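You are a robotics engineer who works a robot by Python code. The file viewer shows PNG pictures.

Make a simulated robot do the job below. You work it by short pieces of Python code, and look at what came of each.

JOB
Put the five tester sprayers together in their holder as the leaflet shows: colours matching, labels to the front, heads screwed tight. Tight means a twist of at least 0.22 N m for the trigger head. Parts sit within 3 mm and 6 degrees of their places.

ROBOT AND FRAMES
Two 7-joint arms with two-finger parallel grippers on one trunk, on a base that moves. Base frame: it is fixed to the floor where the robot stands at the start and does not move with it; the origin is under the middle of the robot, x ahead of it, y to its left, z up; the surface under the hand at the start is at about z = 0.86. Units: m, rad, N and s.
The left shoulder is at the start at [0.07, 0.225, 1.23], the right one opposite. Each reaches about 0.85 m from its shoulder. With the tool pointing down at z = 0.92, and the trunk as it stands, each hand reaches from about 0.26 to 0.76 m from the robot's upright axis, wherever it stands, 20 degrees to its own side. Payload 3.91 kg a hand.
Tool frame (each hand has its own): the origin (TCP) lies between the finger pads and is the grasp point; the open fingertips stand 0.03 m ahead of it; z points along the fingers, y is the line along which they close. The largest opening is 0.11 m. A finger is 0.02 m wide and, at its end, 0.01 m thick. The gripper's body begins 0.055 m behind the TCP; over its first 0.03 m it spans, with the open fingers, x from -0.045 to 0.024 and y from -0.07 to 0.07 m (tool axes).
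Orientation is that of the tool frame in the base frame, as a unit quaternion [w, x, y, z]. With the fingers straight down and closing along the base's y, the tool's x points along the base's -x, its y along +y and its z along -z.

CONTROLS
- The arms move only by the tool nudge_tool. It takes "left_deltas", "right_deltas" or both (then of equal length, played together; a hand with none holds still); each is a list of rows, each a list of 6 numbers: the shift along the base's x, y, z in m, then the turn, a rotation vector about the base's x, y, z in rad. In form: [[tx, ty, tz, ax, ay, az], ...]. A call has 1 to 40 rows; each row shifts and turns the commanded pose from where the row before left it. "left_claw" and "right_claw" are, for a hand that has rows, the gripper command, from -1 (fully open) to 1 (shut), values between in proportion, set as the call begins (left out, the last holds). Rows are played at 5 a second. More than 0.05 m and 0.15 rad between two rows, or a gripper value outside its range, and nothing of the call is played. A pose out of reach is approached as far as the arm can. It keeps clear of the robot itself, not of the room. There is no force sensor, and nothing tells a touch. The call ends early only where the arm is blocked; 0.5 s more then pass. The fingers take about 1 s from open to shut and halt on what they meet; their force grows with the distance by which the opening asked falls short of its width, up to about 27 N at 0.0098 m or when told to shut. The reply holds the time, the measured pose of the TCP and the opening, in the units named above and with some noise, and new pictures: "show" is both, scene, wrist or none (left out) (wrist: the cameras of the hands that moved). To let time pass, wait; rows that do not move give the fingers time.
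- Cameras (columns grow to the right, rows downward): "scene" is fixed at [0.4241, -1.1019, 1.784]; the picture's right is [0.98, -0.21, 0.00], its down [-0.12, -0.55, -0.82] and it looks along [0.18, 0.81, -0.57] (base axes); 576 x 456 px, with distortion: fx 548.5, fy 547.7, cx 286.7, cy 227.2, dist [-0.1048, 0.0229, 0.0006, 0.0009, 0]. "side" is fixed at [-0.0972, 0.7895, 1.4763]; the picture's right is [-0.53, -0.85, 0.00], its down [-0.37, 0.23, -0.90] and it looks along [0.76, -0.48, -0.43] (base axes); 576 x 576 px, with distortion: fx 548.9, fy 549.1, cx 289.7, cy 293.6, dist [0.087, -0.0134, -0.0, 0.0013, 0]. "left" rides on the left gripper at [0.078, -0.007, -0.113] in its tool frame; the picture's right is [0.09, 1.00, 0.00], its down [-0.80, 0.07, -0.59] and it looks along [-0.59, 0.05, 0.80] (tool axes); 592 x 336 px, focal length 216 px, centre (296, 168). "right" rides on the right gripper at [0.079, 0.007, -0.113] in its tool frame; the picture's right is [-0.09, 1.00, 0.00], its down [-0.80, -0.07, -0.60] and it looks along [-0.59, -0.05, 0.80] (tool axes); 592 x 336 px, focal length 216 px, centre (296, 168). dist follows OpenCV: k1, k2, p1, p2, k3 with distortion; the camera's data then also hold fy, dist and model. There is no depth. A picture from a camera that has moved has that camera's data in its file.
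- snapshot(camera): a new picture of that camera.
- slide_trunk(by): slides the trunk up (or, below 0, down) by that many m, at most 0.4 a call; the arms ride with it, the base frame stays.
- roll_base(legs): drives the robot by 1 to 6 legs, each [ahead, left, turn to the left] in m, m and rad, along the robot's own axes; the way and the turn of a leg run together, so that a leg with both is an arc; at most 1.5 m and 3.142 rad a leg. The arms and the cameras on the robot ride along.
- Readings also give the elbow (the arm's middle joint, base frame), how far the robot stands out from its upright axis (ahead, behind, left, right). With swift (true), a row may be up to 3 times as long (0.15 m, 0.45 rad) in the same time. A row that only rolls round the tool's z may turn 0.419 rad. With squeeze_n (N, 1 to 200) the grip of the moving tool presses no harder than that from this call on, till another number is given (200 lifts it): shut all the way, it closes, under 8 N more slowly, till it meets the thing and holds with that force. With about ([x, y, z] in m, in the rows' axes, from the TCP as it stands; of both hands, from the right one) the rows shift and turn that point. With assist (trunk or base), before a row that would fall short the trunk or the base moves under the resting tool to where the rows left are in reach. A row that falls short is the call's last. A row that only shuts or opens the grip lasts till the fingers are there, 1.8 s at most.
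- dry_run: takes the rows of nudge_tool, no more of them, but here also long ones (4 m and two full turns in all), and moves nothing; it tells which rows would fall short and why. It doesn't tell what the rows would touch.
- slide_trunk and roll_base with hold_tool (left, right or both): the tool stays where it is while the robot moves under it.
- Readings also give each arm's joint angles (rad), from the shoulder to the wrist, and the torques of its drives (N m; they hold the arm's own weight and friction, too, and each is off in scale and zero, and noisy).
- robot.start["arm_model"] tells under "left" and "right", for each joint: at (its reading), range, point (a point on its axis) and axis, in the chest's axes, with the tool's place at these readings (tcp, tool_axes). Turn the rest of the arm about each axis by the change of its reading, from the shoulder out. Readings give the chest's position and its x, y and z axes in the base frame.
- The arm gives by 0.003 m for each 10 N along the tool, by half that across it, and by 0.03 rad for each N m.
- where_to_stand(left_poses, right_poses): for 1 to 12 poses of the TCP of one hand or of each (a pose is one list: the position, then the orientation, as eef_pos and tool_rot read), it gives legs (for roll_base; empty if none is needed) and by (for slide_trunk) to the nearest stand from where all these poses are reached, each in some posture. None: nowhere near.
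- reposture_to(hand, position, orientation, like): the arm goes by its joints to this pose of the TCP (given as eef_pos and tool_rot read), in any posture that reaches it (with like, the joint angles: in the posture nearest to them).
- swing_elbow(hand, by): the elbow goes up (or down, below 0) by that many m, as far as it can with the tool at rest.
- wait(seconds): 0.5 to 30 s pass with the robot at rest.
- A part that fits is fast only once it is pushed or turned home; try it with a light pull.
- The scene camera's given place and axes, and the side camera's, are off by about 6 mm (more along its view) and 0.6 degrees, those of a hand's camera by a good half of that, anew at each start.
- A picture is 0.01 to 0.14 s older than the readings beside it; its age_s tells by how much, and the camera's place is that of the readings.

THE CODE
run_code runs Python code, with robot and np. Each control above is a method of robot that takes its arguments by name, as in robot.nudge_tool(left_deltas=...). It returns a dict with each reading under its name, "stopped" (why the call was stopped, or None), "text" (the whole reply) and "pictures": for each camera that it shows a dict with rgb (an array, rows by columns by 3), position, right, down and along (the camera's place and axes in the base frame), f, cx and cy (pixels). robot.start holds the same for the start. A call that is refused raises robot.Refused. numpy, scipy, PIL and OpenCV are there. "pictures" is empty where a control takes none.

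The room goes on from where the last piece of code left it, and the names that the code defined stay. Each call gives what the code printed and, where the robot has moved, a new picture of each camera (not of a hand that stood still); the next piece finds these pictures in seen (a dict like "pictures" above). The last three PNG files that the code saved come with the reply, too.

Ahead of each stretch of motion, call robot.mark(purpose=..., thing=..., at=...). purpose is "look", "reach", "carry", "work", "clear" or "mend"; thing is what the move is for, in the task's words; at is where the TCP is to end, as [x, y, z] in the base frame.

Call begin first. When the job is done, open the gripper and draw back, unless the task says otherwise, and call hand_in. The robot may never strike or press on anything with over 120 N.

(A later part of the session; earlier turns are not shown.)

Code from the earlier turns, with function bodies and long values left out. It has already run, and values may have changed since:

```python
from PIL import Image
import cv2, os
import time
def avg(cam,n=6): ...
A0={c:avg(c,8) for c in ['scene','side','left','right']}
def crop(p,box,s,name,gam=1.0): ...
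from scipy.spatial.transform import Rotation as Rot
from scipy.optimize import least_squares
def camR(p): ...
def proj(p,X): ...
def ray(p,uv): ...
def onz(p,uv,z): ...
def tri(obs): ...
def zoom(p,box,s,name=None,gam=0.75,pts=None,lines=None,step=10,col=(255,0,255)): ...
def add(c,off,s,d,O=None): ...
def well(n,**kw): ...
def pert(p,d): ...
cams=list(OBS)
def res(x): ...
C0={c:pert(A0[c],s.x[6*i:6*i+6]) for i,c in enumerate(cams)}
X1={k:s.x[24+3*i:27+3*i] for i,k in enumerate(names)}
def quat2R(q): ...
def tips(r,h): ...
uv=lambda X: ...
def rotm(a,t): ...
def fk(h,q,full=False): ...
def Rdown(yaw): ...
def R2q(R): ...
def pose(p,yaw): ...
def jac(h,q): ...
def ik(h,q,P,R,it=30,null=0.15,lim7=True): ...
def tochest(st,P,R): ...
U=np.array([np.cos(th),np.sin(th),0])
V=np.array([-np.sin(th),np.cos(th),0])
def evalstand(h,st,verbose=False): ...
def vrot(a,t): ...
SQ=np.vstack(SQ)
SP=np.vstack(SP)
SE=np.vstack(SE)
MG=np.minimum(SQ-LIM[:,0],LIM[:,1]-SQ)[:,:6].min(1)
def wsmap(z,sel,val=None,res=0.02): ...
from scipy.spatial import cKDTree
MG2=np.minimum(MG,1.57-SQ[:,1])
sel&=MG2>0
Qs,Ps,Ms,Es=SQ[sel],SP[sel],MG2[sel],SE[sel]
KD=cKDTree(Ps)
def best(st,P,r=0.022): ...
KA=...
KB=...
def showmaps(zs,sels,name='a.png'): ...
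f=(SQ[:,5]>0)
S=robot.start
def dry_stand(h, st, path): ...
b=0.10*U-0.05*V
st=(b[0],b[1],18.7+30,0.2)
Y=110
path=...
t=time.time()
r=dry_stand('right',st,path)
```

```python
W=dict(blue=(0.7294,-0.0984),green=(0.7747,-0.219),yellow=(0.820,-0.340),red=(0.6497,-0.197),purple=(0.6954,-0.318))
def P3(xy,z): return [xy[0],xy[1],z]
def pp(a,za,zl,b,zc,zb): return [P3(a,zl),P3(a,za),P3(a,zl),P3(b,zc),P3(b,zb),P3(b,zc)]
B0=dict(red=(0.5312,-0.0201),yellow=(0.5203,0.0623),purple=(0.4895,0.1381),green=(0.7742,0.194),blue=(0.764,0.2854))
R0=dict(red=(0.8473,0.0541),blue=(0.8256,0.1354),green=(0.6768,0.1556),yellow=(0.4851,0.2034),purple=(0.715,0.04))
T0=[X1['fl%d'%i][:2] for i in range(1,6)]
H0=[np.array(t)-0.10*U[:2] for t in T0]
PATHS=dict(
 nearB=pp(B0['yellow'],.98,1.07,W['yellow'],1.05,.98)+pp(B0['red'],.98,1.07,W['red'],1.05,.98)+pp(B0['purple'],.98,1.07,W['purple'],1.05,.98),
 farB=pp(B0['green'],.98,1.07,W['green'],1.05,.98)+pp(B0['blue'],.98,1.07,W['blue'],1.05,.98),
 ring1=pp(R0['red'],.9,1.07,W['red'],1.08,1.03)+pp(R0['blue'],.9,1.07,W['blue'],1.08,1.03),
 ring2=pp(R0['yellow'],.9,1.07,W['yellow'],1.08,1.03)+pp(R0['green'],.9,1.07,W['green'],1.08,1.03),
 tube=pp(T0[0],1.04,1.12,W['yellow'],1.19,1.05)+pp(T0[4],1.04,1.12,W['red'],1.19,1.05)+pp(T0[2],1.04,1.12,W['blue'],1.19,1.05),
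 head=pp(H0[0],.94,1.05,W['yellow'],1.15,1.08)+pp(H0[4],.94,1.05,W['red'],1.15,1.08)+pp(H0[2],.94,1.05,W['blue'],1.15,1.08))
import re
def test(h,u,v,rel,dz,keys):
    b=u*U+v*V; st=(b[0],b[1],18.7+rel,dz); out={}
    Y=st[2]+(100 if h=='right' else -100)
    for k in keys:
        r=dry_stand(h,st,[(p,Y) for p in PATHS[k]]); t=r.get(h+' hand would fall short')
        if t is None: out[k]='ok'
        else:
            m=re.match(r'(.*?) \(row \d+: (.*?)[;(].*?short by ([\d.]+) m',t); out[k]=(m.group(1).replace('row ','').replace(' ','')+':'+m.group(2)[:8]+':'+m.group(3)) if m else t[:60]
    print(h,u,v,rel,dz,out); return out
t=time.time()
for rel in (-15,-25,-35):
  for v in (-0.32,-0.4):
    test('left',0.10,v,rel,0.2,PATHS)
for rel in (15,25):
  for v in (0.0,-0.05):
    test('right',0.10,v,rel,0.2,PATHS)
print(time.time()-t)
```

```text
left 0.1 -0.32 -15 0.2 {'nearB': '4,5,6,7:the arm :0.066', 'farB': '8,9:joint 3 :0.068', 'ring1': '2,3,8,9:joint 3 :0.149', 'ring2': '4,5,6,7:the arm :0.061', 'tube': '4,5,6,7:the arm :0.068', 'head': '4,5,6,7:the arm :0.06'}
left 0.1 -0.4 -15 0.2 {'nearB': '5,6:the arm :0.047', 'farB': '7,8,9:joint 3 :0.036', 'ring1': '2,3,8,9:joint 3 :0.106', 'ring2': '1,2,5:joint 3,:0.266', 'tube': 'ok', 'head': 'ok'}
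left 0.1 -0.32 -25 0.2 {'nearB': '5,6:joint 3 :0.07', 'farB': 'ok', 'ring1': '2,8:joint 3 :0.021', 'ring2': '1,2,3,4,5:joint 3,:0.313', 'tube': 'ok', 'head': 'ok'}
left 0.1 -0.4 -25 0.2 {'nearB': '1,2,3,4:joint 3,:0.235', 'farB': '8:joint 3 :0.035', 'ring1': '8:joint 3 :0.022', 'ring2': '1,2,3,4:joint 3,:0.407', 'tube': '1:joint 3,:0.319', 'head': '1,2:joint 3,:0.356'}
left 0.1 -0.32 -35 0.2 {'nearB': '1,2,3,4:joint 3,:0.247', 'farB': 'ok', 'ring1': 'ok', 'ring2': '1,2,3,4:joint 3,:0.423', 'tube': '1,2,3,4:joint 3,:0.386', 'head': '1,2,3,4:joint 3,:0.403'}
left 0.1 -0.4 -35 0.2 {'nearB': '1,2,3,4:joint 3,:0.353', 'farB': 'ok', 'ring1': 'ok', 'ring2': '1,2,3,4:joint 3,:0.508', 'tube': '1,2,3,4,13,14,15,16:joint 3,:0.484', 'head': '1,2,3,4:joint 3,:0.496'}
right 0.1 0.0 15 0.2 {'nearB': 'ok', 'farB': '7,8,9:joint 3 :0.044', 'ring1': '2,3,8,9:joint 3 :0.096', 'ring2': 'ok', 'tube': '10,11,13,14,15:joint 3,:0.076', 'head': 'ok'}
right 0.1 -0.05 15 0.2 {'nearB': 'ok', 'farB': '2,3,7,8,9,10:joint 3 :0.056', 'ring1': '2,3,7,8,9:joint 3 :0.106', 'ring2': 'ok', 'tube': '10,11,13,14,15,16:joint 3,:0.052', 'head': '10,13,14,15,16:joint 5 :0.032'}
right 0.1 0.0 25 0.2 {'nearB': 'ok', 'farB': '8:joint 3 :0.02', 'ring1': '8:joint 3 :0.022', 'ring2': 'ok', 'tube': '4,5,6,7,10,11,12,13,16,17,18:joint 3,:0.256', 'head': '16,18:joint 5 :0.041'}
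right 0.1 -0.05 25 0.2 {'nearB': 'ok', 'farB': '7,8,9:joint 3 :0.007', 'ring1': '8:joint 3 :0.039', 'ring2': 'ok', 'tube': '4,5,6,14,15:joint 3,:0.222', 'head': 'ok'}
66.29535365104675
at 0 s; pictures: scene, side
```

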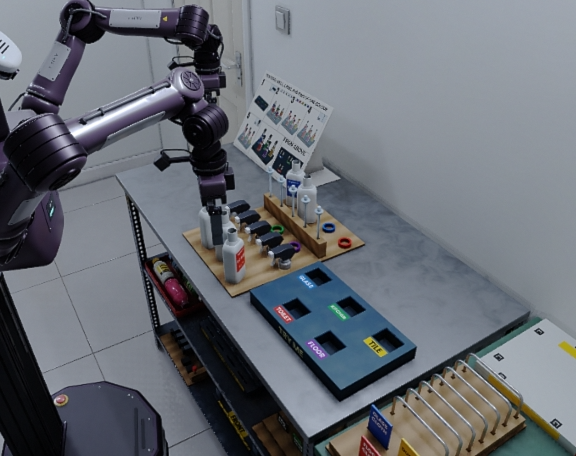

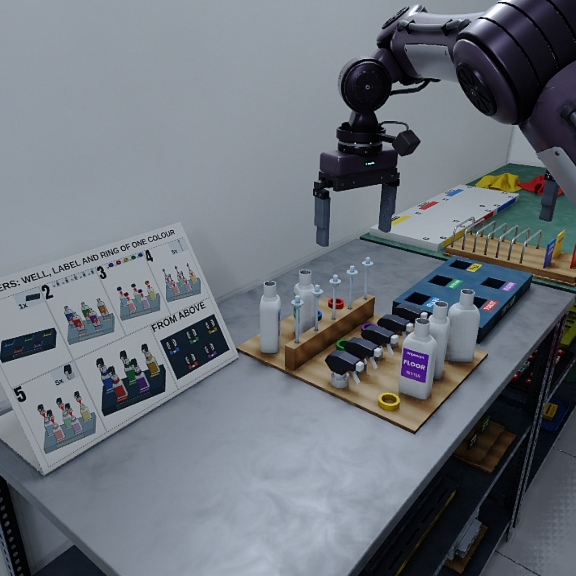

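```python
def dry_stand(h,st,path):
    p=np.array(S[h+'_eef_pos']); sg=1 if h=='left' else -1
    p1=np.array([0.55,0.2*sg,0.95]); yaw=np.radians(path[0][1]-st[2]); rows=[[float(x) for x in list(p1-p)+[0,0,yaw]]]; p=p1
    for P,y in path:
        Pc,_=tochest(st,P,np.eye(3)); Pw=Pc+[0.008,0,1.2303]; yw=np.radians(y-st[2])
        rows.append([float(x) for x in list(Pw-p)+[0,0,yw-yaw]]); p=Pw; yaw=yw
    return robot.dry_run(**{h+'_deltas':rows})
PATHS['tube']=pp(T0[0],1.04,1.12,W['yellow'],1.19,1.05)+pp(T0[4],1.04,1.12,W['red'],1.19,1.05)
PATHS['tube2']=pp(T0[2],1.04,1.12,W['blue'],1.19,1.05)+pp(T0[3],1.04,1.12,W['purple'],1.19,1.05)
PATHS['head']=pp(H0[0],.94,1.05,W['yellow'],1.15,1.08)+pp(H0[4],.94,1.05,W['red'],1.15,1.08)
PATHS['nearB']=pp(B0['yellow'],.98,1.07,W['yellow'],1.05,.98)+pp(B0['red'],.98,1.07,W['red'],1.05,.98)
t=time.time()
for rel,dz in ((30,0.2),(35,0.2),(35,0.15),(42,0.2)):
  for v in (0.0,-0.05):
    test('right',0.10,v,rel,dz,['nearB','farB','ring1','ring2'])
for rel in (0,8,15):
  for v in (0.0,-0.05,-0.1):
    test('right',0.10,v,rel,0.21,['tube','tube2','head'])
print(time.time()-t)
```

```text
right 0.1 0.0 30 0.2 {'nearB': 'ok', 'farB': 'ok', 'ring1': 'ok', 'ring2': 'ok'}
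right 0.1 -0.05 30 0.2 {'nearB': 'ok', 'farB': '9:joint 3 :0.011', 'ring1': 'ok', 'ring2': 'ok'}
right 0.1 0.0 35 0.2 {'nearB': 'ok', 'farB': 'ok', 'ring1': 'ok', 'ring2': 'ok'}
right 0.1 -0.05 35 0.2 {'nearB': 'ok', 'farB': 'ok', 'ring1': 'ok', 'ring2': 'ok'}
right 0.1 0.0 35 0.15 {'nearB': 'ok', 'farB': 'ok', 'ring1': 'ok', 'ring2': 'ok'}
right 0.1 -0.05 35 0.15 {'nearB': 'ok', 'farB': 'ok', 'ring1': 'ok', 'ring2': 'ok'}
right 0.1 0.0 42 0.2 {'nearB': '6:joint 3 :0.041', 'farB': 'ok', 'ring1': 'ok', 'ring2': 'ok'}
right 0.1 -0.05 42 0.2 {'nearB': 'ok', 'farB': 'ok', 'ring1': 'ok', 'ring2': 'ok'}
right 0.1 0.0 0 0.21 {'tube': '2,3,4,5,6,7:joint 2 :0.021', 'tube2': 'ok', 'head': '5,6,7:joint 3 :0.014'}
right 0.1 -0.05 0 0.21 {'tube': '2,3,4,5:the arm :0.059', 'tube2': 'ok', 'head': '3,4:the arm :0.074'}
right 0.1 -0.1 0 0.21 {'tube': '2,3,4,5:the arm :0.098', 'tube2': '3,4:joint 3 :0.071', 'head': '2,3,4:the arm :0.04'}
right 0.1 0.0 8 0.21 {'tube': '11,13:joint 3,:0.01', 'tube2': '11,13:joint 3,:0.053', 'head': 'ok'}
right 0.1 -0.05 8 0.21 {'tube': '3,4:joint 3 :0.07', 'tube2': '11,13:joint 3,:0.039', 'head': 'ok'}
right 0.1 -0.1 8 0.21 {'tube': '2,3,4:the arm :0.04', 'tube2': '11,13:joint 3,:0.02', 'head': '3,4:the arm :0.045'}
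right 0.1 0.0 15 0.21 {'tube': '11,12:joint 3,:0.069', 'tube2': '11,12:joint 3,:0.141', 'head': 'ok'}
right 0.1 -0.05 15 0.21 {'tube': '11,12,13:joint 3,:0.047', 'tube2': '11,12:joint 3,:0.122', 'head': 'ok'}
right 0.1 -0.1 15 0.21 {'tube': '3,4,11,13:joint 3 :0.06', 'tube2': '11,12:joint 3,:0.098', 'head': 'ok'}
54.323930740356445
at 0 s; pictures: scene, side
```

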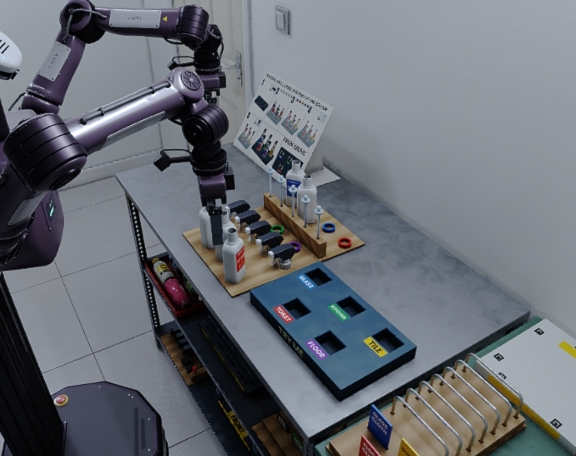

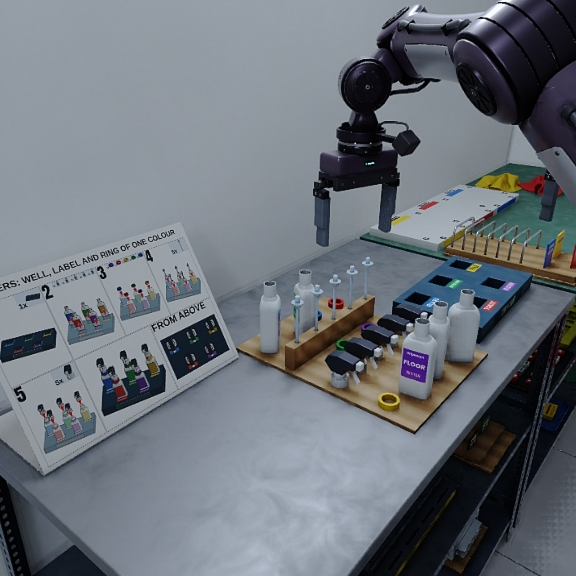

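```python
def px(off,s,v): return np.array(off)+np.array(v)/s
LAB={'purple':[('side',k,px((360,280),9,v)) for k,v in dict(TL=(391,610),TR=(621,677),BR=(590,928),BL=(368,858)).items()]+[('left',k,px((130,0),7,v)) for k,v in dict(TR=(522,72),BR=(612,71),TL=(655,322),BL=(717,284)).items()],
'blue':[('scene',k,px((178,150),8,v)) for k,v in dict(TL=(873,232),TR=(982,253),BL=(871,364)).items()]+[('right',k,px((345,0),6,v)) for k,v in dict(BL=(1038,1014),TL=(1180,1113),TR=(1043,1198),BR=(920,1088)).items()],
'red':[('scene',k,px((178,150),8,v)) for k,v in dict(TL=(463,838),TR=(527,768),BR=(538,897),BL=(474,980)).items()]}
def labpt(c,yaw,k,d,w,zt,zb):
    n=np.array([np.cos(yaw),np.sin(yaw),0]); rr=np.array([-np.sin(yaw),np.cos(yaw),0])
    return np.array([c[0],c[1],zt if k[0]=='T' else zb])+d*n+(w/2 if k[1]=='R' else -w/2)*rr
def res(x):
    return np.concatenate([proj(C0[cam],labpt(B0[b],x[4+i],k,*x[:4]))-p for i,b in enumerate(LAB) for cam,k,p in LAB[b]])
s=least_squares(res,[0.02,0.04,0.97,0.92,1.8,-2.3,-0.6]); print(s.x[:4],np.degrees(s.x[4:]),np.abs(s.fun).max())
def rrect(a,b,r,n=6):
    P=[]
    for k,(sx,sy) in enumerate(((1,1),(-1,1),(-1,-1),(1,-1))):
        t=np.linspace(0,np.pi/2,n)+k*np.pi/2; P.append(np.c_[sx*(a/2-r)+r*np.cos(t),sy*(b/2-r)+r*np.sin(t)])
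    return np.vstack(P)
def circ(c,r,n=48):
    t=np.linspace(0,2*np.pi,n+1); return np.c_[c[0]+r*np.cos(t),c[1]+r*np.sin(t),np.full(n+1,c[2])]
def place(P2,c,yaw,z):
    cs,sn=np.cos(yaw),np.sin(yaw); return np.c_[c[0]+cs*P2[:,0]-sn*P2[:,1],c[1]+sn*P2[:,0]+cs*P2[:,1],np.full(len(P2),z)]
def cl(P): return np.vstack([P,P[:1]])
def botlines(c,yaw,z0=0.874,a=0.037,b=0.054,r=0.009):
    return [cl(place(rrect(a,b,r),c,yaw,z0+h)) for h in (0.002,0.105)]+[circ([c[0],c[1],z0+h],0.0125) for h in (0.125,0.151)]
BY=dict(purple=s.x[4],blue=s.x[5],red=s.x[6],yellow=np.radians(48),green=np.radians(65))
def ov(p,Ls): return [proj(p,L) for L in Ls]
LL=sum([botlines(B0[b],BY[b]) for b in BY],[])
zoom(C0['left'],(50,0,325,215),6,'a.png',lines=ov(C0['left'],LL))
zoom(C0['right'],(345,0,592,235),6,'b.png',lines=ov(C0['right'],LL))
zoom(C0['side'],(245,260,495,410),6.5,'c.png',lines=ov(C0['side'],LL))
```

```text
[0.0183 0.0446 0.9725 0.9155] [ 116.7121 -125.9442  -35.8724] 1.4090603523531229
at 0 s; pictures: a.png, b.png, c.png
```

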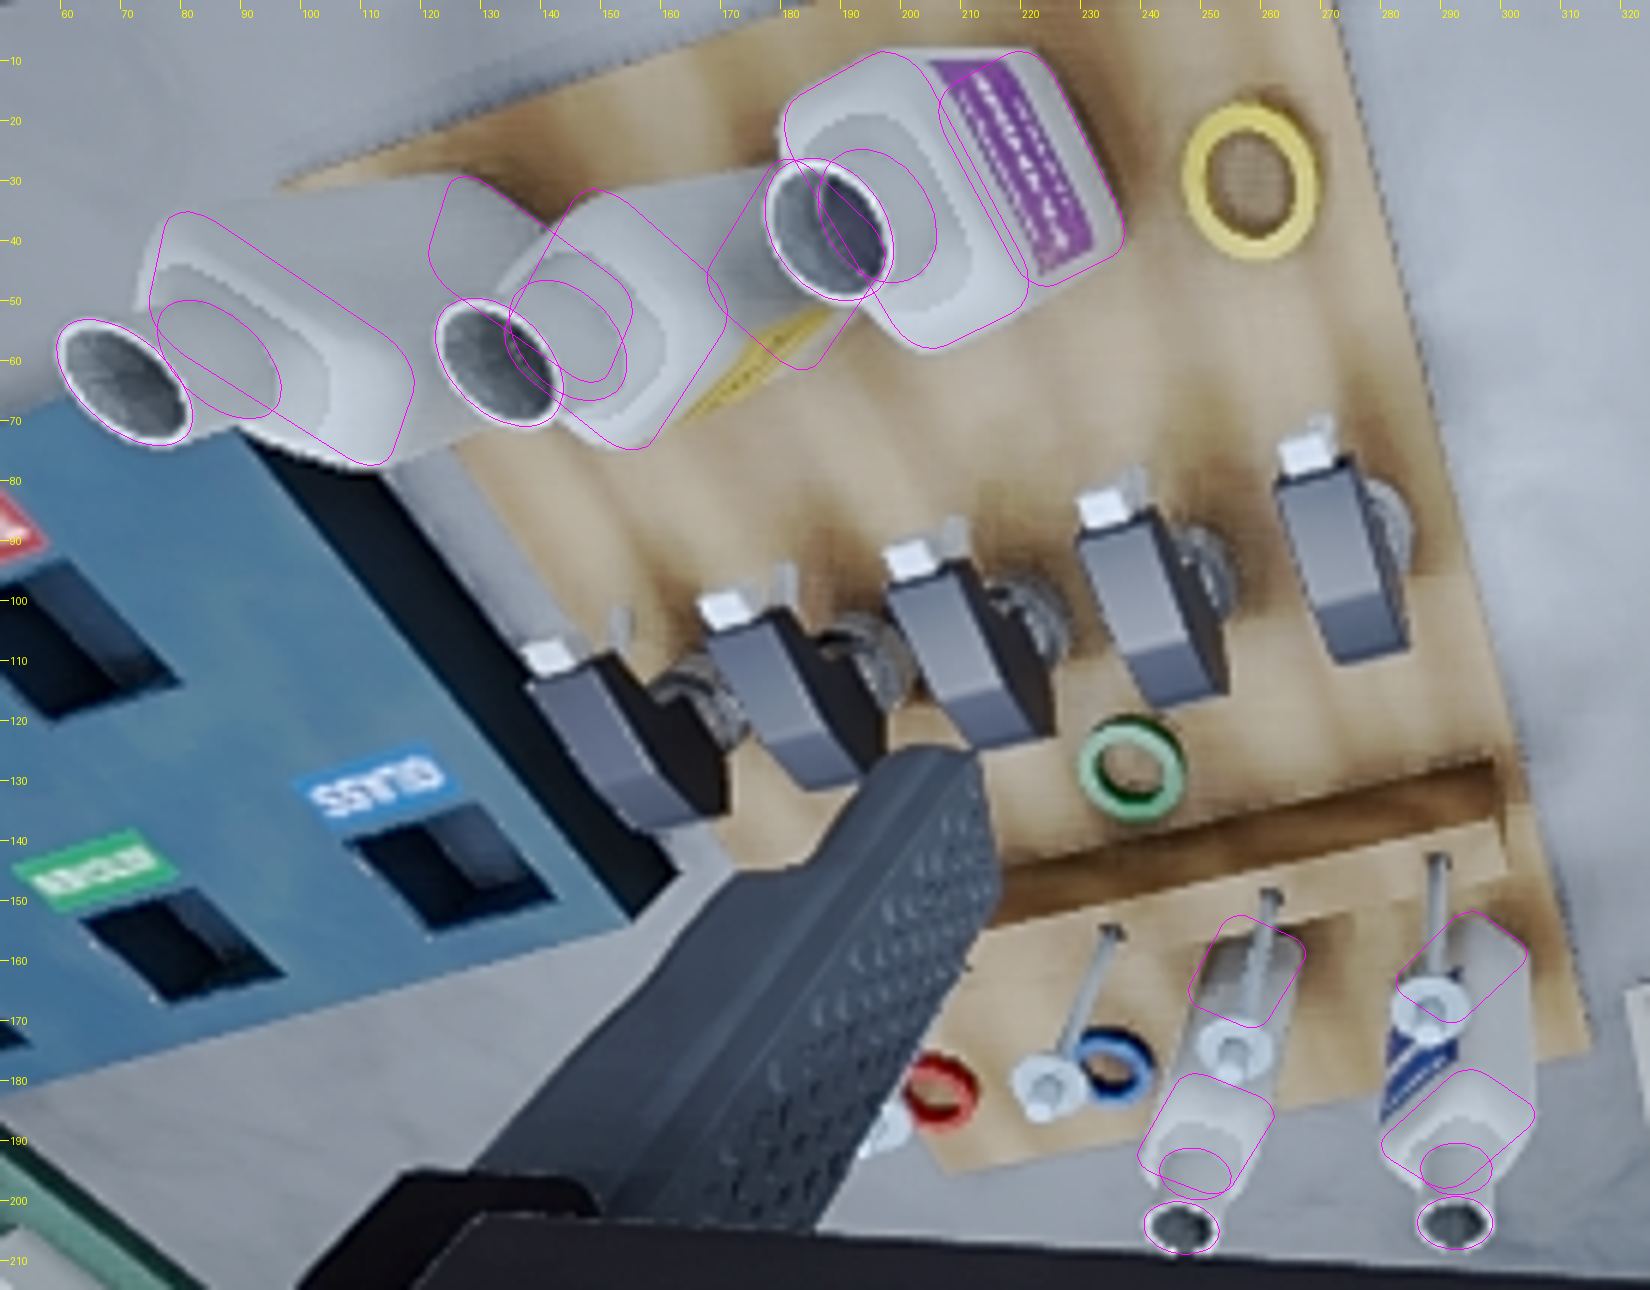

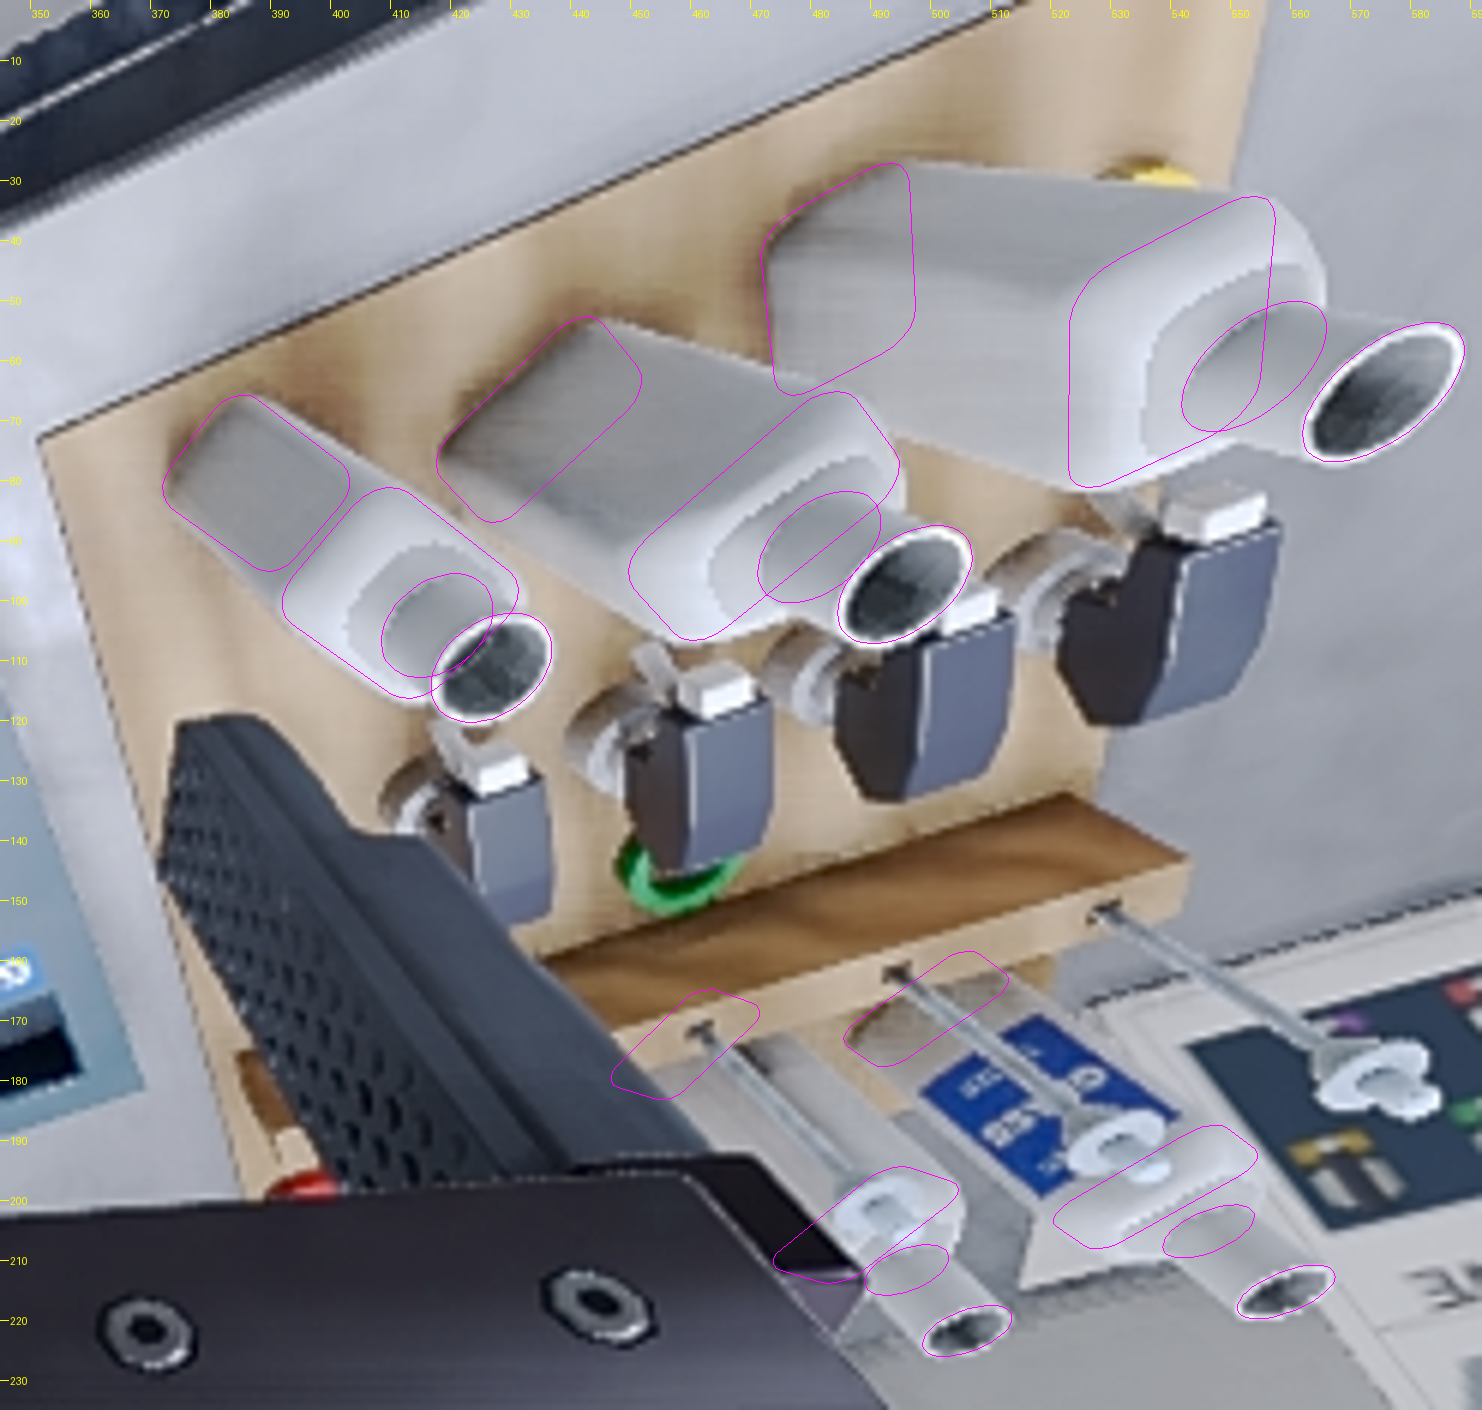

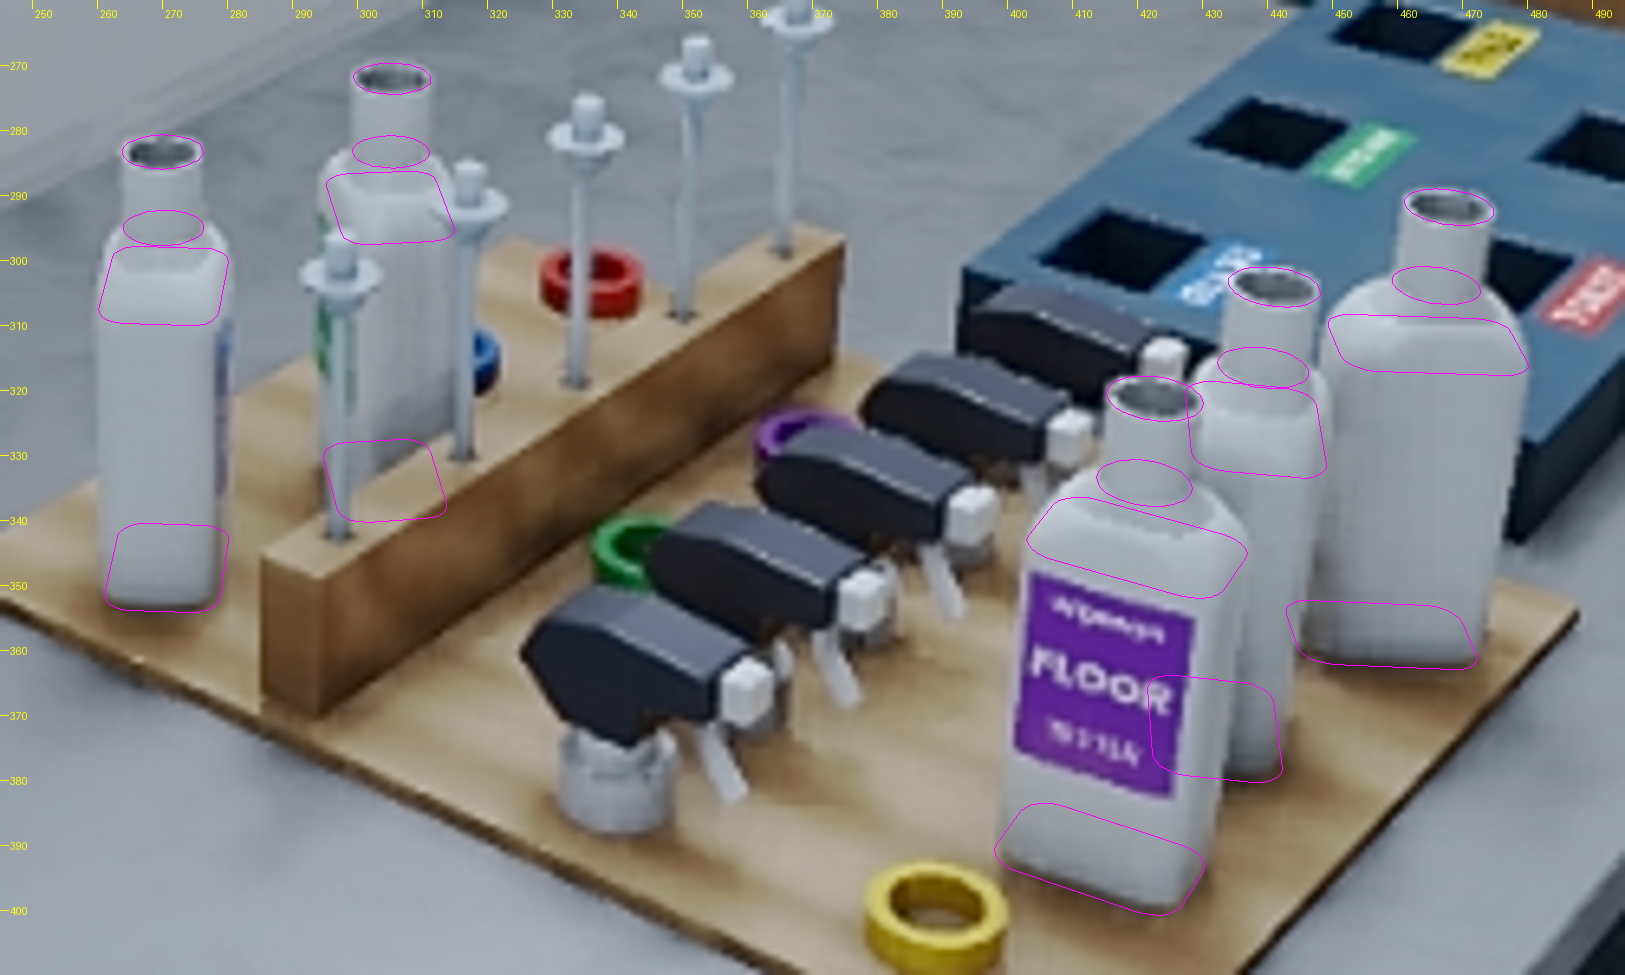

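```python
t=time.time()
for rel,v in ((-30,-0.36),(-35,-0.36),(-30,-0.42),(-35,-0.42)):
    test('left',0.10,v,rel,0.2,['nearB','farB','ring1','ring2'])
for rel,u,v in ((-8,0.1,-0.42),(-15,0.1,-0.38),(-15,0.1,-0.44),(-22,0.1,-0.38),(-22,0.07,-0.38),(-22,0.1,-0.33),(-30,0.1,-0.36)):
    test('left',u,v,rel,0.2,['tube','tube2','head'])
for rel,u,v in ((4,0.1,0),(4,0.1,0.03),(10,0.08,0.03),(15,0.06,0.03),(20,0.05,0.03),(15,0.06,0.0)):
    test('right',u,v,rel,0.21,['tube','tube2','head'])
print(time.time()-t)
```

```text
left 0.1 -0.36 -30 0.2 {'nearB': 'ok', 'farB': 'ok', 'ring1': 'ok', 'ring2': 'ok'}
left 0.1 -0.36 -35 0.2 {'nearB': 'ok', 'farB': 'ok', 'ring1': 'ok', 'ring2': 'ok'}
left 0.1 -0.42 -30 0.2 {'nearB': 'ok', 'farB': '9:joint 3,:0.012', 'ring1': 'ok', 'ring2': 'ok'}
left 0.1 -0.42 -35 0.2 {'nearB': 'ok', 'farB': 'ok', 'ring1': 'ok', 'ring2': 'ok'}
left 0.1 -0.42 -8 0.2 {'tube': '5,6,7:the arm :0.02', 'tube2': 'ok', 'head': '5,6,7:the arm :0.018'}
left 0.1 -0.38 -15 0.2 {'tube': '5,6:the arm :0.006', 'tube2': 'ok', 'head': '5,6:the arm :0.004'}
left 0.1 -0.44 -15 0.2 {'tube': 'ok', 'tube2': 'ok', 'head': 'ok'}
left 0.1 -0.38 -22 0.2 {'tube': 'ok', 'tube2': 'ok', 'head': 'ok'}
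left 0.07 -0.38 -22 0.2 {'tube': 'ok', 'tube2': 'ok', 'head': 'ok'}
left 0.1 -0.33 -22 0.2 {'tube': '5,6:the arm :0.006', 'tube2': 'ok', 'head': '6:the arm :0.02'}
left 0.1 -0.36 -30 0.2 {'tube': 'ok', 'tube2': 'ok', 'head': 'ok'}
right 0.1 0 4 0.21 {'tube': '3:joint 3 :0.041', 'tube2': 'ok', 'head': 'ok'}
right 0.1 0.03 4 0.21 {'tube': '5,6,7:joint 3 :0.035', 'tube2': 'ok', 'head': '5,6,7:joint 3 :0.026'}
right 0.08 0.03 10 0.21 {'tube': '5,6,7,8,11,13:joint 3 :0.045', 'tube2': '11,13:joint 3,:0.047', 'head': '5,6,7:joint 3 :0.031'}
right 0.06 0.03 15 0.21 {'tube': '5,6,7,8,11,12,13:joint 3 :0.062', 'tube2': '11,12,13:joint 3,:0.09', 'head': '5,6,7,11:joint 3 :0.044'}
right 0.05 0.03 20 0.21 {'tube': '5,6,7,8,11,12:joint 3 :0.067', 'tube2': '11,12:joint 3,:0.144', 'head': '5,6,7:joint 3 :0.046'}
right 0.06 0.0 15 0.21 {'tube': '5,6,7,11,12,13:joint 3 :0.026', 'tube2': '11,12,13:joint 3,:0.087', 'head': '5,6,7,11,13:joint 3 :0.016'}
52.45910120010376
at 0 s; pictures: scene, side
```

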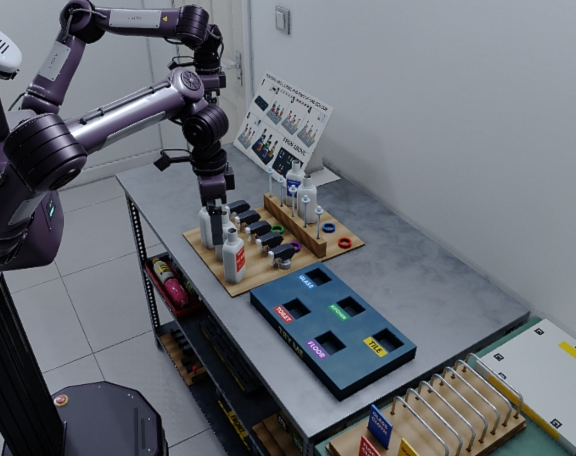

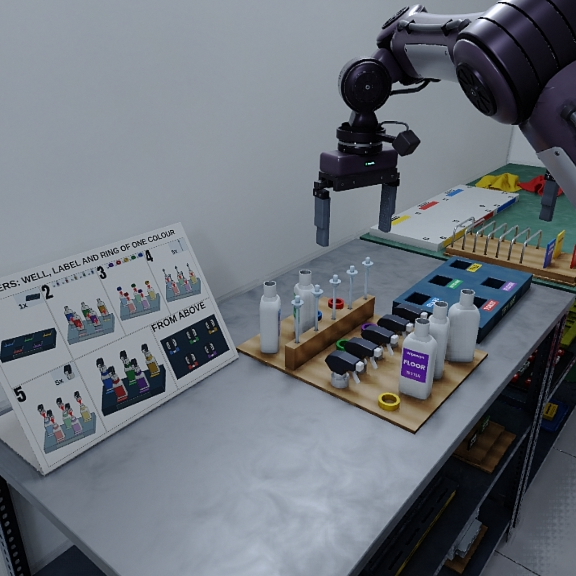

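```python
robot.mark(purpose='reach',thing='red TOILET bottle',at=[0.531,-0.020,0.982])
r1=robot.slide_trunk(by=0.2,hold_tool='left'); print(r1['text'])
b=0.097*U-0.365*V; turn=np.radians(-12.0)
leg=Rot.from_euler('z',-turn/2).apply(b)/np.sinc(turn/2/np.pi)
print(b,leg)
r2=robot.roll_base(legs=[[float(leg[0]),float(leg[1]),float(turn)]]); print(r2['text'])
```

```text
time: 3.5
left_eef_pos: [0.5298, 0.2727, 1.2159]
left_tool_rot: [-0.001, 0.0, 1.0, 0.0]
left_finger_gap: 0.1098
left_joint angles: [2.258, 0.644, -2.45, 1.641, -1.112, 0.501, 2.443]
left_joint torques: [13.25, -2.29, 7.17, -3.26, -0.12, 0.13, -0.04]
left_elbow: [0.2694, 0.3938, 1.5734]
right_eef_pos: [0.4814, -0.1916, 1.3856]
right_tool_rot: [-0.001, 0.0, 1.0, -0.001]
right_finger_gap: 0.1103
right_joint angles: [2.52, 0.536, -2.192, 1.674, -1.466, 0.766, 2.491]
right_joint torques: [13.91, -1.72, 8.14, -7.2, -0.2, 0.05, -0.1]
right_elbow: [0.2349, -0.364, 1.6388]
trunk travel left (down, up): [-0.925, 0.015]
robot x, y, heading: [-0.0003, 0.002, 0.001]
stands out: [0.581, 0.265, 0.477, 0.443]
chest position: [0.0051, 0.0004, 1.4286]
chest axes: [[1.0, 0.0, -0.0042], [0.0, 1.0, -0.0003], [0.0042, 0.0003, 1.0]]
[ 0.2089 -0.3146  0.    ] [ 0.2411 -0.2916  0.    ]
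time: 6.5
left_eef_pos: [0.7811, -0.1633, 1.2154]
left_tool_rot: [-0.002, 0.106, 0.994, -0.001]
left_finger_gap: 0.1098
left_joint angles: [2.262, 0.646, -2.45, 1.642, -1.115, 0.501, 2.442]
left_joint torques: [13.09, -2.21, 7.25, -3.15, -0.17, -0.06, 0.08]
left_elbow: [0.5532, 0.0118, 1.5749]
right_eef_pos: [0.6368, -0.6067, 1.3829]
right_tool_rot: [-0.001, 0.106, 0.994, 0.001]
right_finger_gap: 0.1103
right_joint angles: [2.52, 0.534, -2.192, 1.672, -1.466, 0.768, 2.491]
right_joint torques: [14.02, -1.67, 7.8, -6.15, -0.13, -0.11, 0.06]
right_elbow: [0.3572, -0.723, 1.6384]
trunk travel left (down, up): [-0.924, 0.016]
robot x, y, heading: [0.2022, -0.3197, -0.212]
stands out: [0.582, 0.265, 0.476, 0.444]
chest position: [0.213, -0.3206, 1.4293]
chest axes: [[0.9778, -0.2094, -0.0053], [0.2094, 0.9778, 0.0006], [0.0051, -0.0017, 1.0]]
at 6 s; pictures: scene, right, left, side
```

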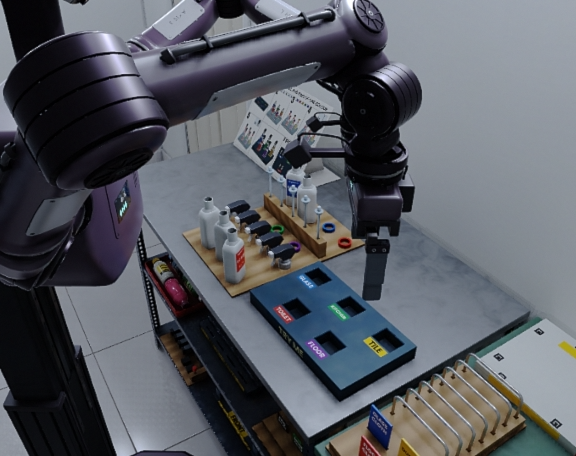

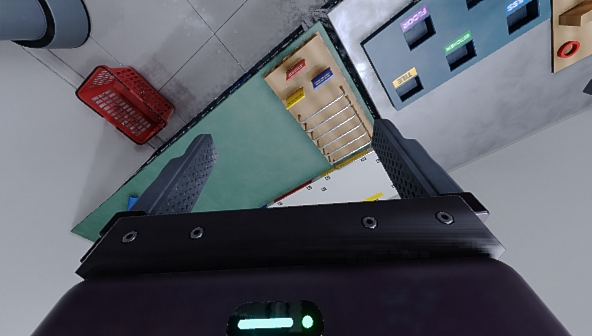

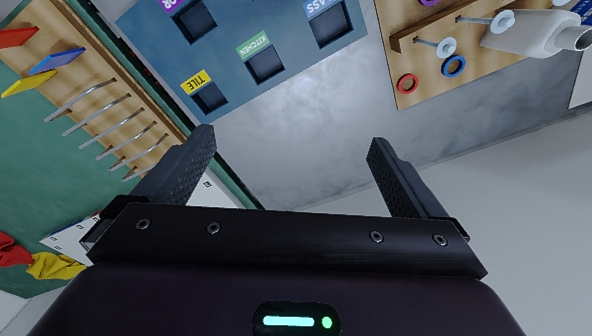

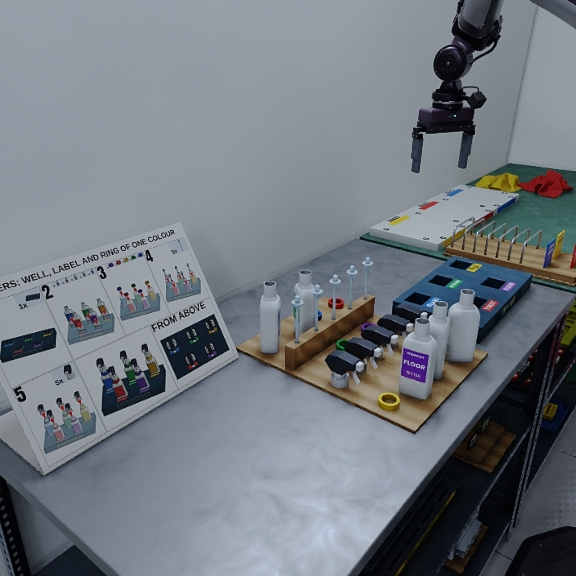

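```python
def mount(r,h,p):
    R=quat2R(r[h+'_tool_rot']); return R.T@(np.array(p['position'])-r[h+'_eef_pos']), R.T@camR(p).T
print(mount(S,'left',S['pictures']['left']))
print(mount(r2,'left',seen['left']))
for i in range(4):
    r=robot.snapshot(camera='left'); p=r['pictures']['left']; print(repr(p['position']),p['along'],p['right'],p['age_s'])
print(seen['left']['position'])
A1={c:avg(c,4) for c in ['left','right','scene','side']}
DM={'left':np.array([-0.0008,0.0004,-0.0003,-0.0041,-0.0026,-0.0057]),'right':np.array([0.0045,0.0007,-0.0015,0.0039,-0.0006,0.0003])}
print(cams)
```

```text
(array([ 0.0784, -0.0066, -0.1127]), array([[ 0.0879, -0.8013, -0.5917],
       [ 0.9961,  0.0701,  0.0532],
       [-0.0011, -0.5941,  0.8044]]))
(array([ 0.0815, -0.0075, -0.1137]), array([[ 0.0888, -0.8005, -0.5927],
       [ 0.996 ,  0.0696,  0.0552],
       [-0.003 , -0.5952,  0.8036]]))
array([ 0.7003, -0.1533,  1.3294]) [ 0.5876 -0.0722 -0.8059] [0.1233 0.9924 0.0009] 0.038
array([ 0.7003, -0.1533,  1.3294]) [ 0.5876 -0.0722 -0.8059] [0.1233 0.9924 0.0009] 0.038
array([ 0.7003, -0.1533,  1.3294]) [ 0.5876 -0.0722 -0.8059] [0.1233 0.9924 0.0009] 0.038
array([ 0.7003, -0.1533,  1.3294]) [ 0.5876 -0.0722 -0.8059] [0.1233 0.9924 0.0009] 0.038
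[ 0.7003 -0.1533  1.3294]
['scene', 'side', 'left', 'right']
at 6 s; pictures: none, as the robot has not moved
```

```python
L=[]
for i in range(6):
    r=robot.wait(seconds=0.5); p=robot.snapshot(camera='left')['pictures']['left']
    L.append(np.r_[r['left_eef_pos'],p['position'],mount(r,'left',p)[0],r['left_joint torques'][6],r['left_finger_gap']]); print(L[-1], r['left_tool_rot'],r['chest position'])
print(np.mean(L,0),np.std(L,0))
print(r['left_eef_pos'].__repr__(), r['left_joint angles'])
```

```text
[ 0.7793 -0.1616  1.216   0.7003 -0.1513  1.3301  0.0796 -0.0068 -0.1139  0.      0.1098] [-0.001, 0.106, 0.994, -0.001] [0.2126, -0.319, 1.4284]
[ 0.7784 -0.1608  1.2162  0.6997 -0.1512  1.3298  0.0792 -0.0075 -0.1134  0.      0.1098] [-0.001, 0.106, 0.994, -0.001] [0.2122, -0.3188, 1.4284]
[ 0.7787 -0.1611  1.2159  0.7001 -0.1515  1.3296  0.0791 -0.0074 -0.1135  0.04    0.1098] [-0.001, 0.106, 0.994, -0.001] [0.2126, -0.319, 1.4284]
[ 0.7787 -0.1611  1.216   0.7001 -0.1515  1.3296  0.0791 -0.0074 -0.1134  0.04    0.1098] [-0.001, 0.106, 0.994, -0.001] [0.2126, -0.319, 1.4284]
[ 0.7786 -0.161   1.216   0.7    -0.1515  1.3297  0.079  -0.0075 -0.1135  0.02    0.1098] [-0.001, 0.106, 0.994, -0.001] [0.2125, -0.319, 1.4284]
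[ 0.7786 -0.1611  1.216   0.7    -0.1515  1.3296  0.0791 -0.0074 -0.1134  0.      0.1098] [-0.001, 0.106, 0.994, -0.001] [0.2126, -0.319, 1.4284]
[ 0.7787 -0.1611  1.216   0.7    -0.1514  1.3297  0.0792 -0.0074 -0.1136  0.0167  0.1098] [0.0003 0.0002 0.0001 0.0002 0.0001 0.0002 0.0002 0.0002 0.0002 0.018  0.    ]
[0.7786, -0.1611, 1.216] [2.262, 0.646, -2.45, 1.642, -1.115, 0.501, 2.442]
at 10 s; pictures: scene, side
```

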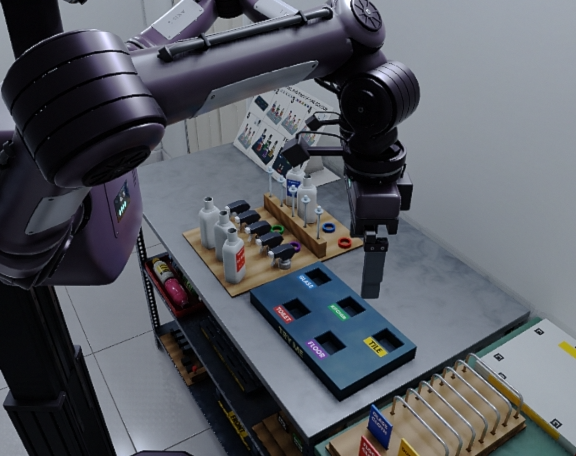

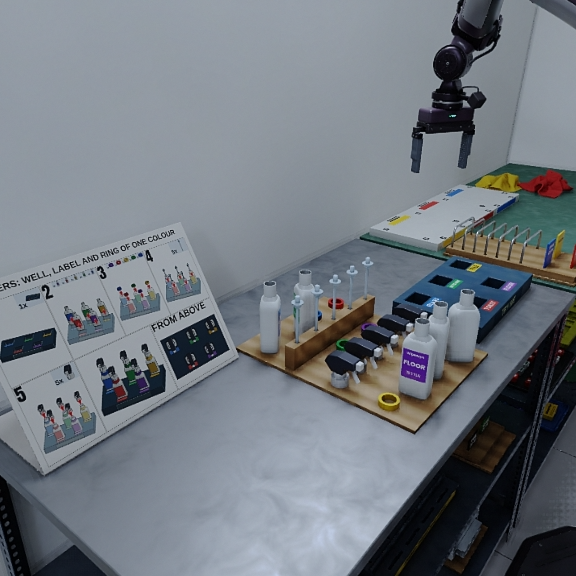

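```python
from scipy.ndimage import map_coordinates, gaussian_filter1d
A1={c:avg(c,4) for c in ['left','right','scene','side']}
RL=r
def chan(p,kind='gray'):
    I=p.get('rgbf',None); I=np.asarray(p['rgb'],float) if I is None else I
    if kind=='gray': return I.mean(2)
    if kind=='sat': return I.max(2)-I.min(2)
    if kind=='b': return I[:,:,2]
    return I@np.array(kind,float)
def snap(I,uv,nrm,w,pol):
    s=np.arange(-w,w+1e-9,0.2); Pp=uv[:,None,:]+nrm[:,None,:]*s[None,:,None]
    if I.ndim==3:
        g=np.sqrt(sum(gaussian_filter1d(map_coordinates(I[:,:,k],[Pp[...,1]-.5,Pp[...,0]-.5],order=1,mode='nearest'),2.0,axis=1,order=1,mode='nearest')**2 for k in range(3)))*5
    else:
        pr=map_coordinates(I,[Pp[...,1]-.5,Pp[...,0]-.5],order=1,mode='nearest')
        g=gaussian_filter1d(pr,2.0,axis=1,order=1,mode='nearest')*5
        g=np.abs(g) if pol==0 else g*pol
    k=g.argmax(1); ok=(k>0)&(k<len(s)-1); k=np.clip(k,1,len(s)-2); i=np.arange(len(k))
    a,b,c=g[i,k-1],g[i,k],g[i,k+1]; d=0.5*(a-c)/np.where(np.abs(a-2*b+c)>1e-9,a-2*b+c,-1)
    H,Wd=I.shape[:2]; ok&=(uv[:,0]>2)&(uv[:,0]<Wd-2)&(uv[:,1]>2)&(uv[:,1]<H-2)
    return s[k]+0.2*np.clip(d,-1,1),b*ok
def normals(p,X,Nrm):
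    # X points, Nrm = (tangent, outward) in 3D; gives image points and outward image normals
    uv=proj(p,X); t=proj(p,X+1e-4*Nrm[0])-uv; o=proj(p,X+1e-4*Nrm[1])-uv
    n=np.c_[t[:,1],-t[:,0]]; n/=np.linalg.norm(n,axis=1)[:,None]; n*=np.sign((n*o).sum(1))[:,None]; return uv,n
def fitmodel(p,model,x0,I,pol,ws=(3,1.6,1.2),gmin=6,prior=None,mask=None,fs=0.25):
    x=np.array(x0,float); x00=x.copy()
    for w in ws:
        X,Nn=model(x); uv,n=normals(p,X,Nn); d,g=snap(I,uv,n,w,pol); ok=g>gmin
        if mask is not None: ok&=mask(uv)
        if ok.sum()<len(x)+3: return x,dict(n=0,rms=9,pts=uv[:0])
        tg=uv+n*d[:,None]
        def f(y):
            rr=((proj(p,model(y)[0])-tg)*n).sum(1)[ok]
            return rr if prior is None else np.r_[rr,(y-x00)/np.array(prior)*fs]
        s=least_squares(f,x,loss='cauchy',f_scale=max(fs,w/6),x_scale=1e-3); x=s.x
    rr=s.fun[:ok.sum()]; inl=np.abs(rr)<0.6
    return x,dict(n=int(inl.sum()),of=len(uv),rms=round(float(np.sqrt(np.mean(rr[inl]**2))),2) if inl.any() else 9,pts=tg[ok][inl])
def mcirc(z,n=48,a0=0,a1=360,r=None):
    t=np.radians(np.linspace(a0,a1,n,endpoint=False)); o=np.c_[np.cos(t),np.sin(t),0*t]; tg=np.c_[-np.sin(t),np.cos(t),0*t]
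    return lambda x:(np.array([x[0],x[1],z])+(x[2] if r is None else r)*o,(tg,o))
def mrect(z,yaw,n=12):
    e1=np.array([np.cos(yaw),np.sin(yaw),0]); e2=np.array([-np.sin(yaw),np.cos(yaw),0]); s=np.linspace(-.42,.42,n)[:,None]
    T=np.vstack([np.tile(e,(n,1)) for e in (e2,e2,e1,e1)]); O=np.vstack([np.tile(e,(n,1)) for e in (e1,-e1,e2,-e2)])
    return lambda x:(np.array([x[0],x[1],z])+np.vstack([e1*x[2]/2+s*e2*x[3],-e1*x[2]/2+s*e2*x[3],e2*x[3]/2+s*e1*x[2],-e2*x[3]/2+s*e1*x[2]]),(T,O))
def hpert(p,d):  # mount error in the camera's own axes
    R=camR(p); return pert(p,np.r_[R.T@d[:3],R.T@d[3:6]])
MD={h:np.r_[camR(A0[h])@DM[h][:3],camR(A0[h])@DM[h][3:]] for h in DM}
HY=np.radians(20.4); ZH=0.9075
p=hpert(A1['left'],MD['left']); pts=[]
for k in W:
    x,info=fitmodel(p,mrect(ZH,HY),[*W[k],0.043,0.0585],chan(p,'b'),1,ws=(4,2,1.2)); pts.append(info.pop('pts')); print(k,x,x[:2]-W[k],info)
zoom(p,(150,0,380,130),7,'a.png',pts=np.vstack(pts))
zoom(p,(370,0,592,130),7,'b.png',pts=proj(p,np.array([X1[k] for k in X1 if k[:2] in('ri','fl','ho','ne','bl','tr')])))
```

```text
blue [ 0.7294 -0.1003  0.0456  0.0614] [-0.     -0.0019] {'n': 47, 'of': 48, 'rms': 0.16}
green [ 0.7743 -0.2208  0.0453  0.0602] [-0.0004 -0.0018] {'n': 48, 'of': 48, 'rms': 0.14}
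yellow [ 0.8197 -0.3417  0.0445  0.0589] [-0.0003 -0.0017] {'n': 48, 'of': 48, 'rms': 0.19}
red [ 0.6497 -0.197   0.043   0.0585] [0. 0.] {'n': 0, 'rms': 9}
purple [ 0.6951 -0.3193  0.0435  0.0589] [-0.0003 -0.0013] {'n': 43, 'of': 48, 'rms': 0.16}
at 10 s; pictures: a.png, b.png
```

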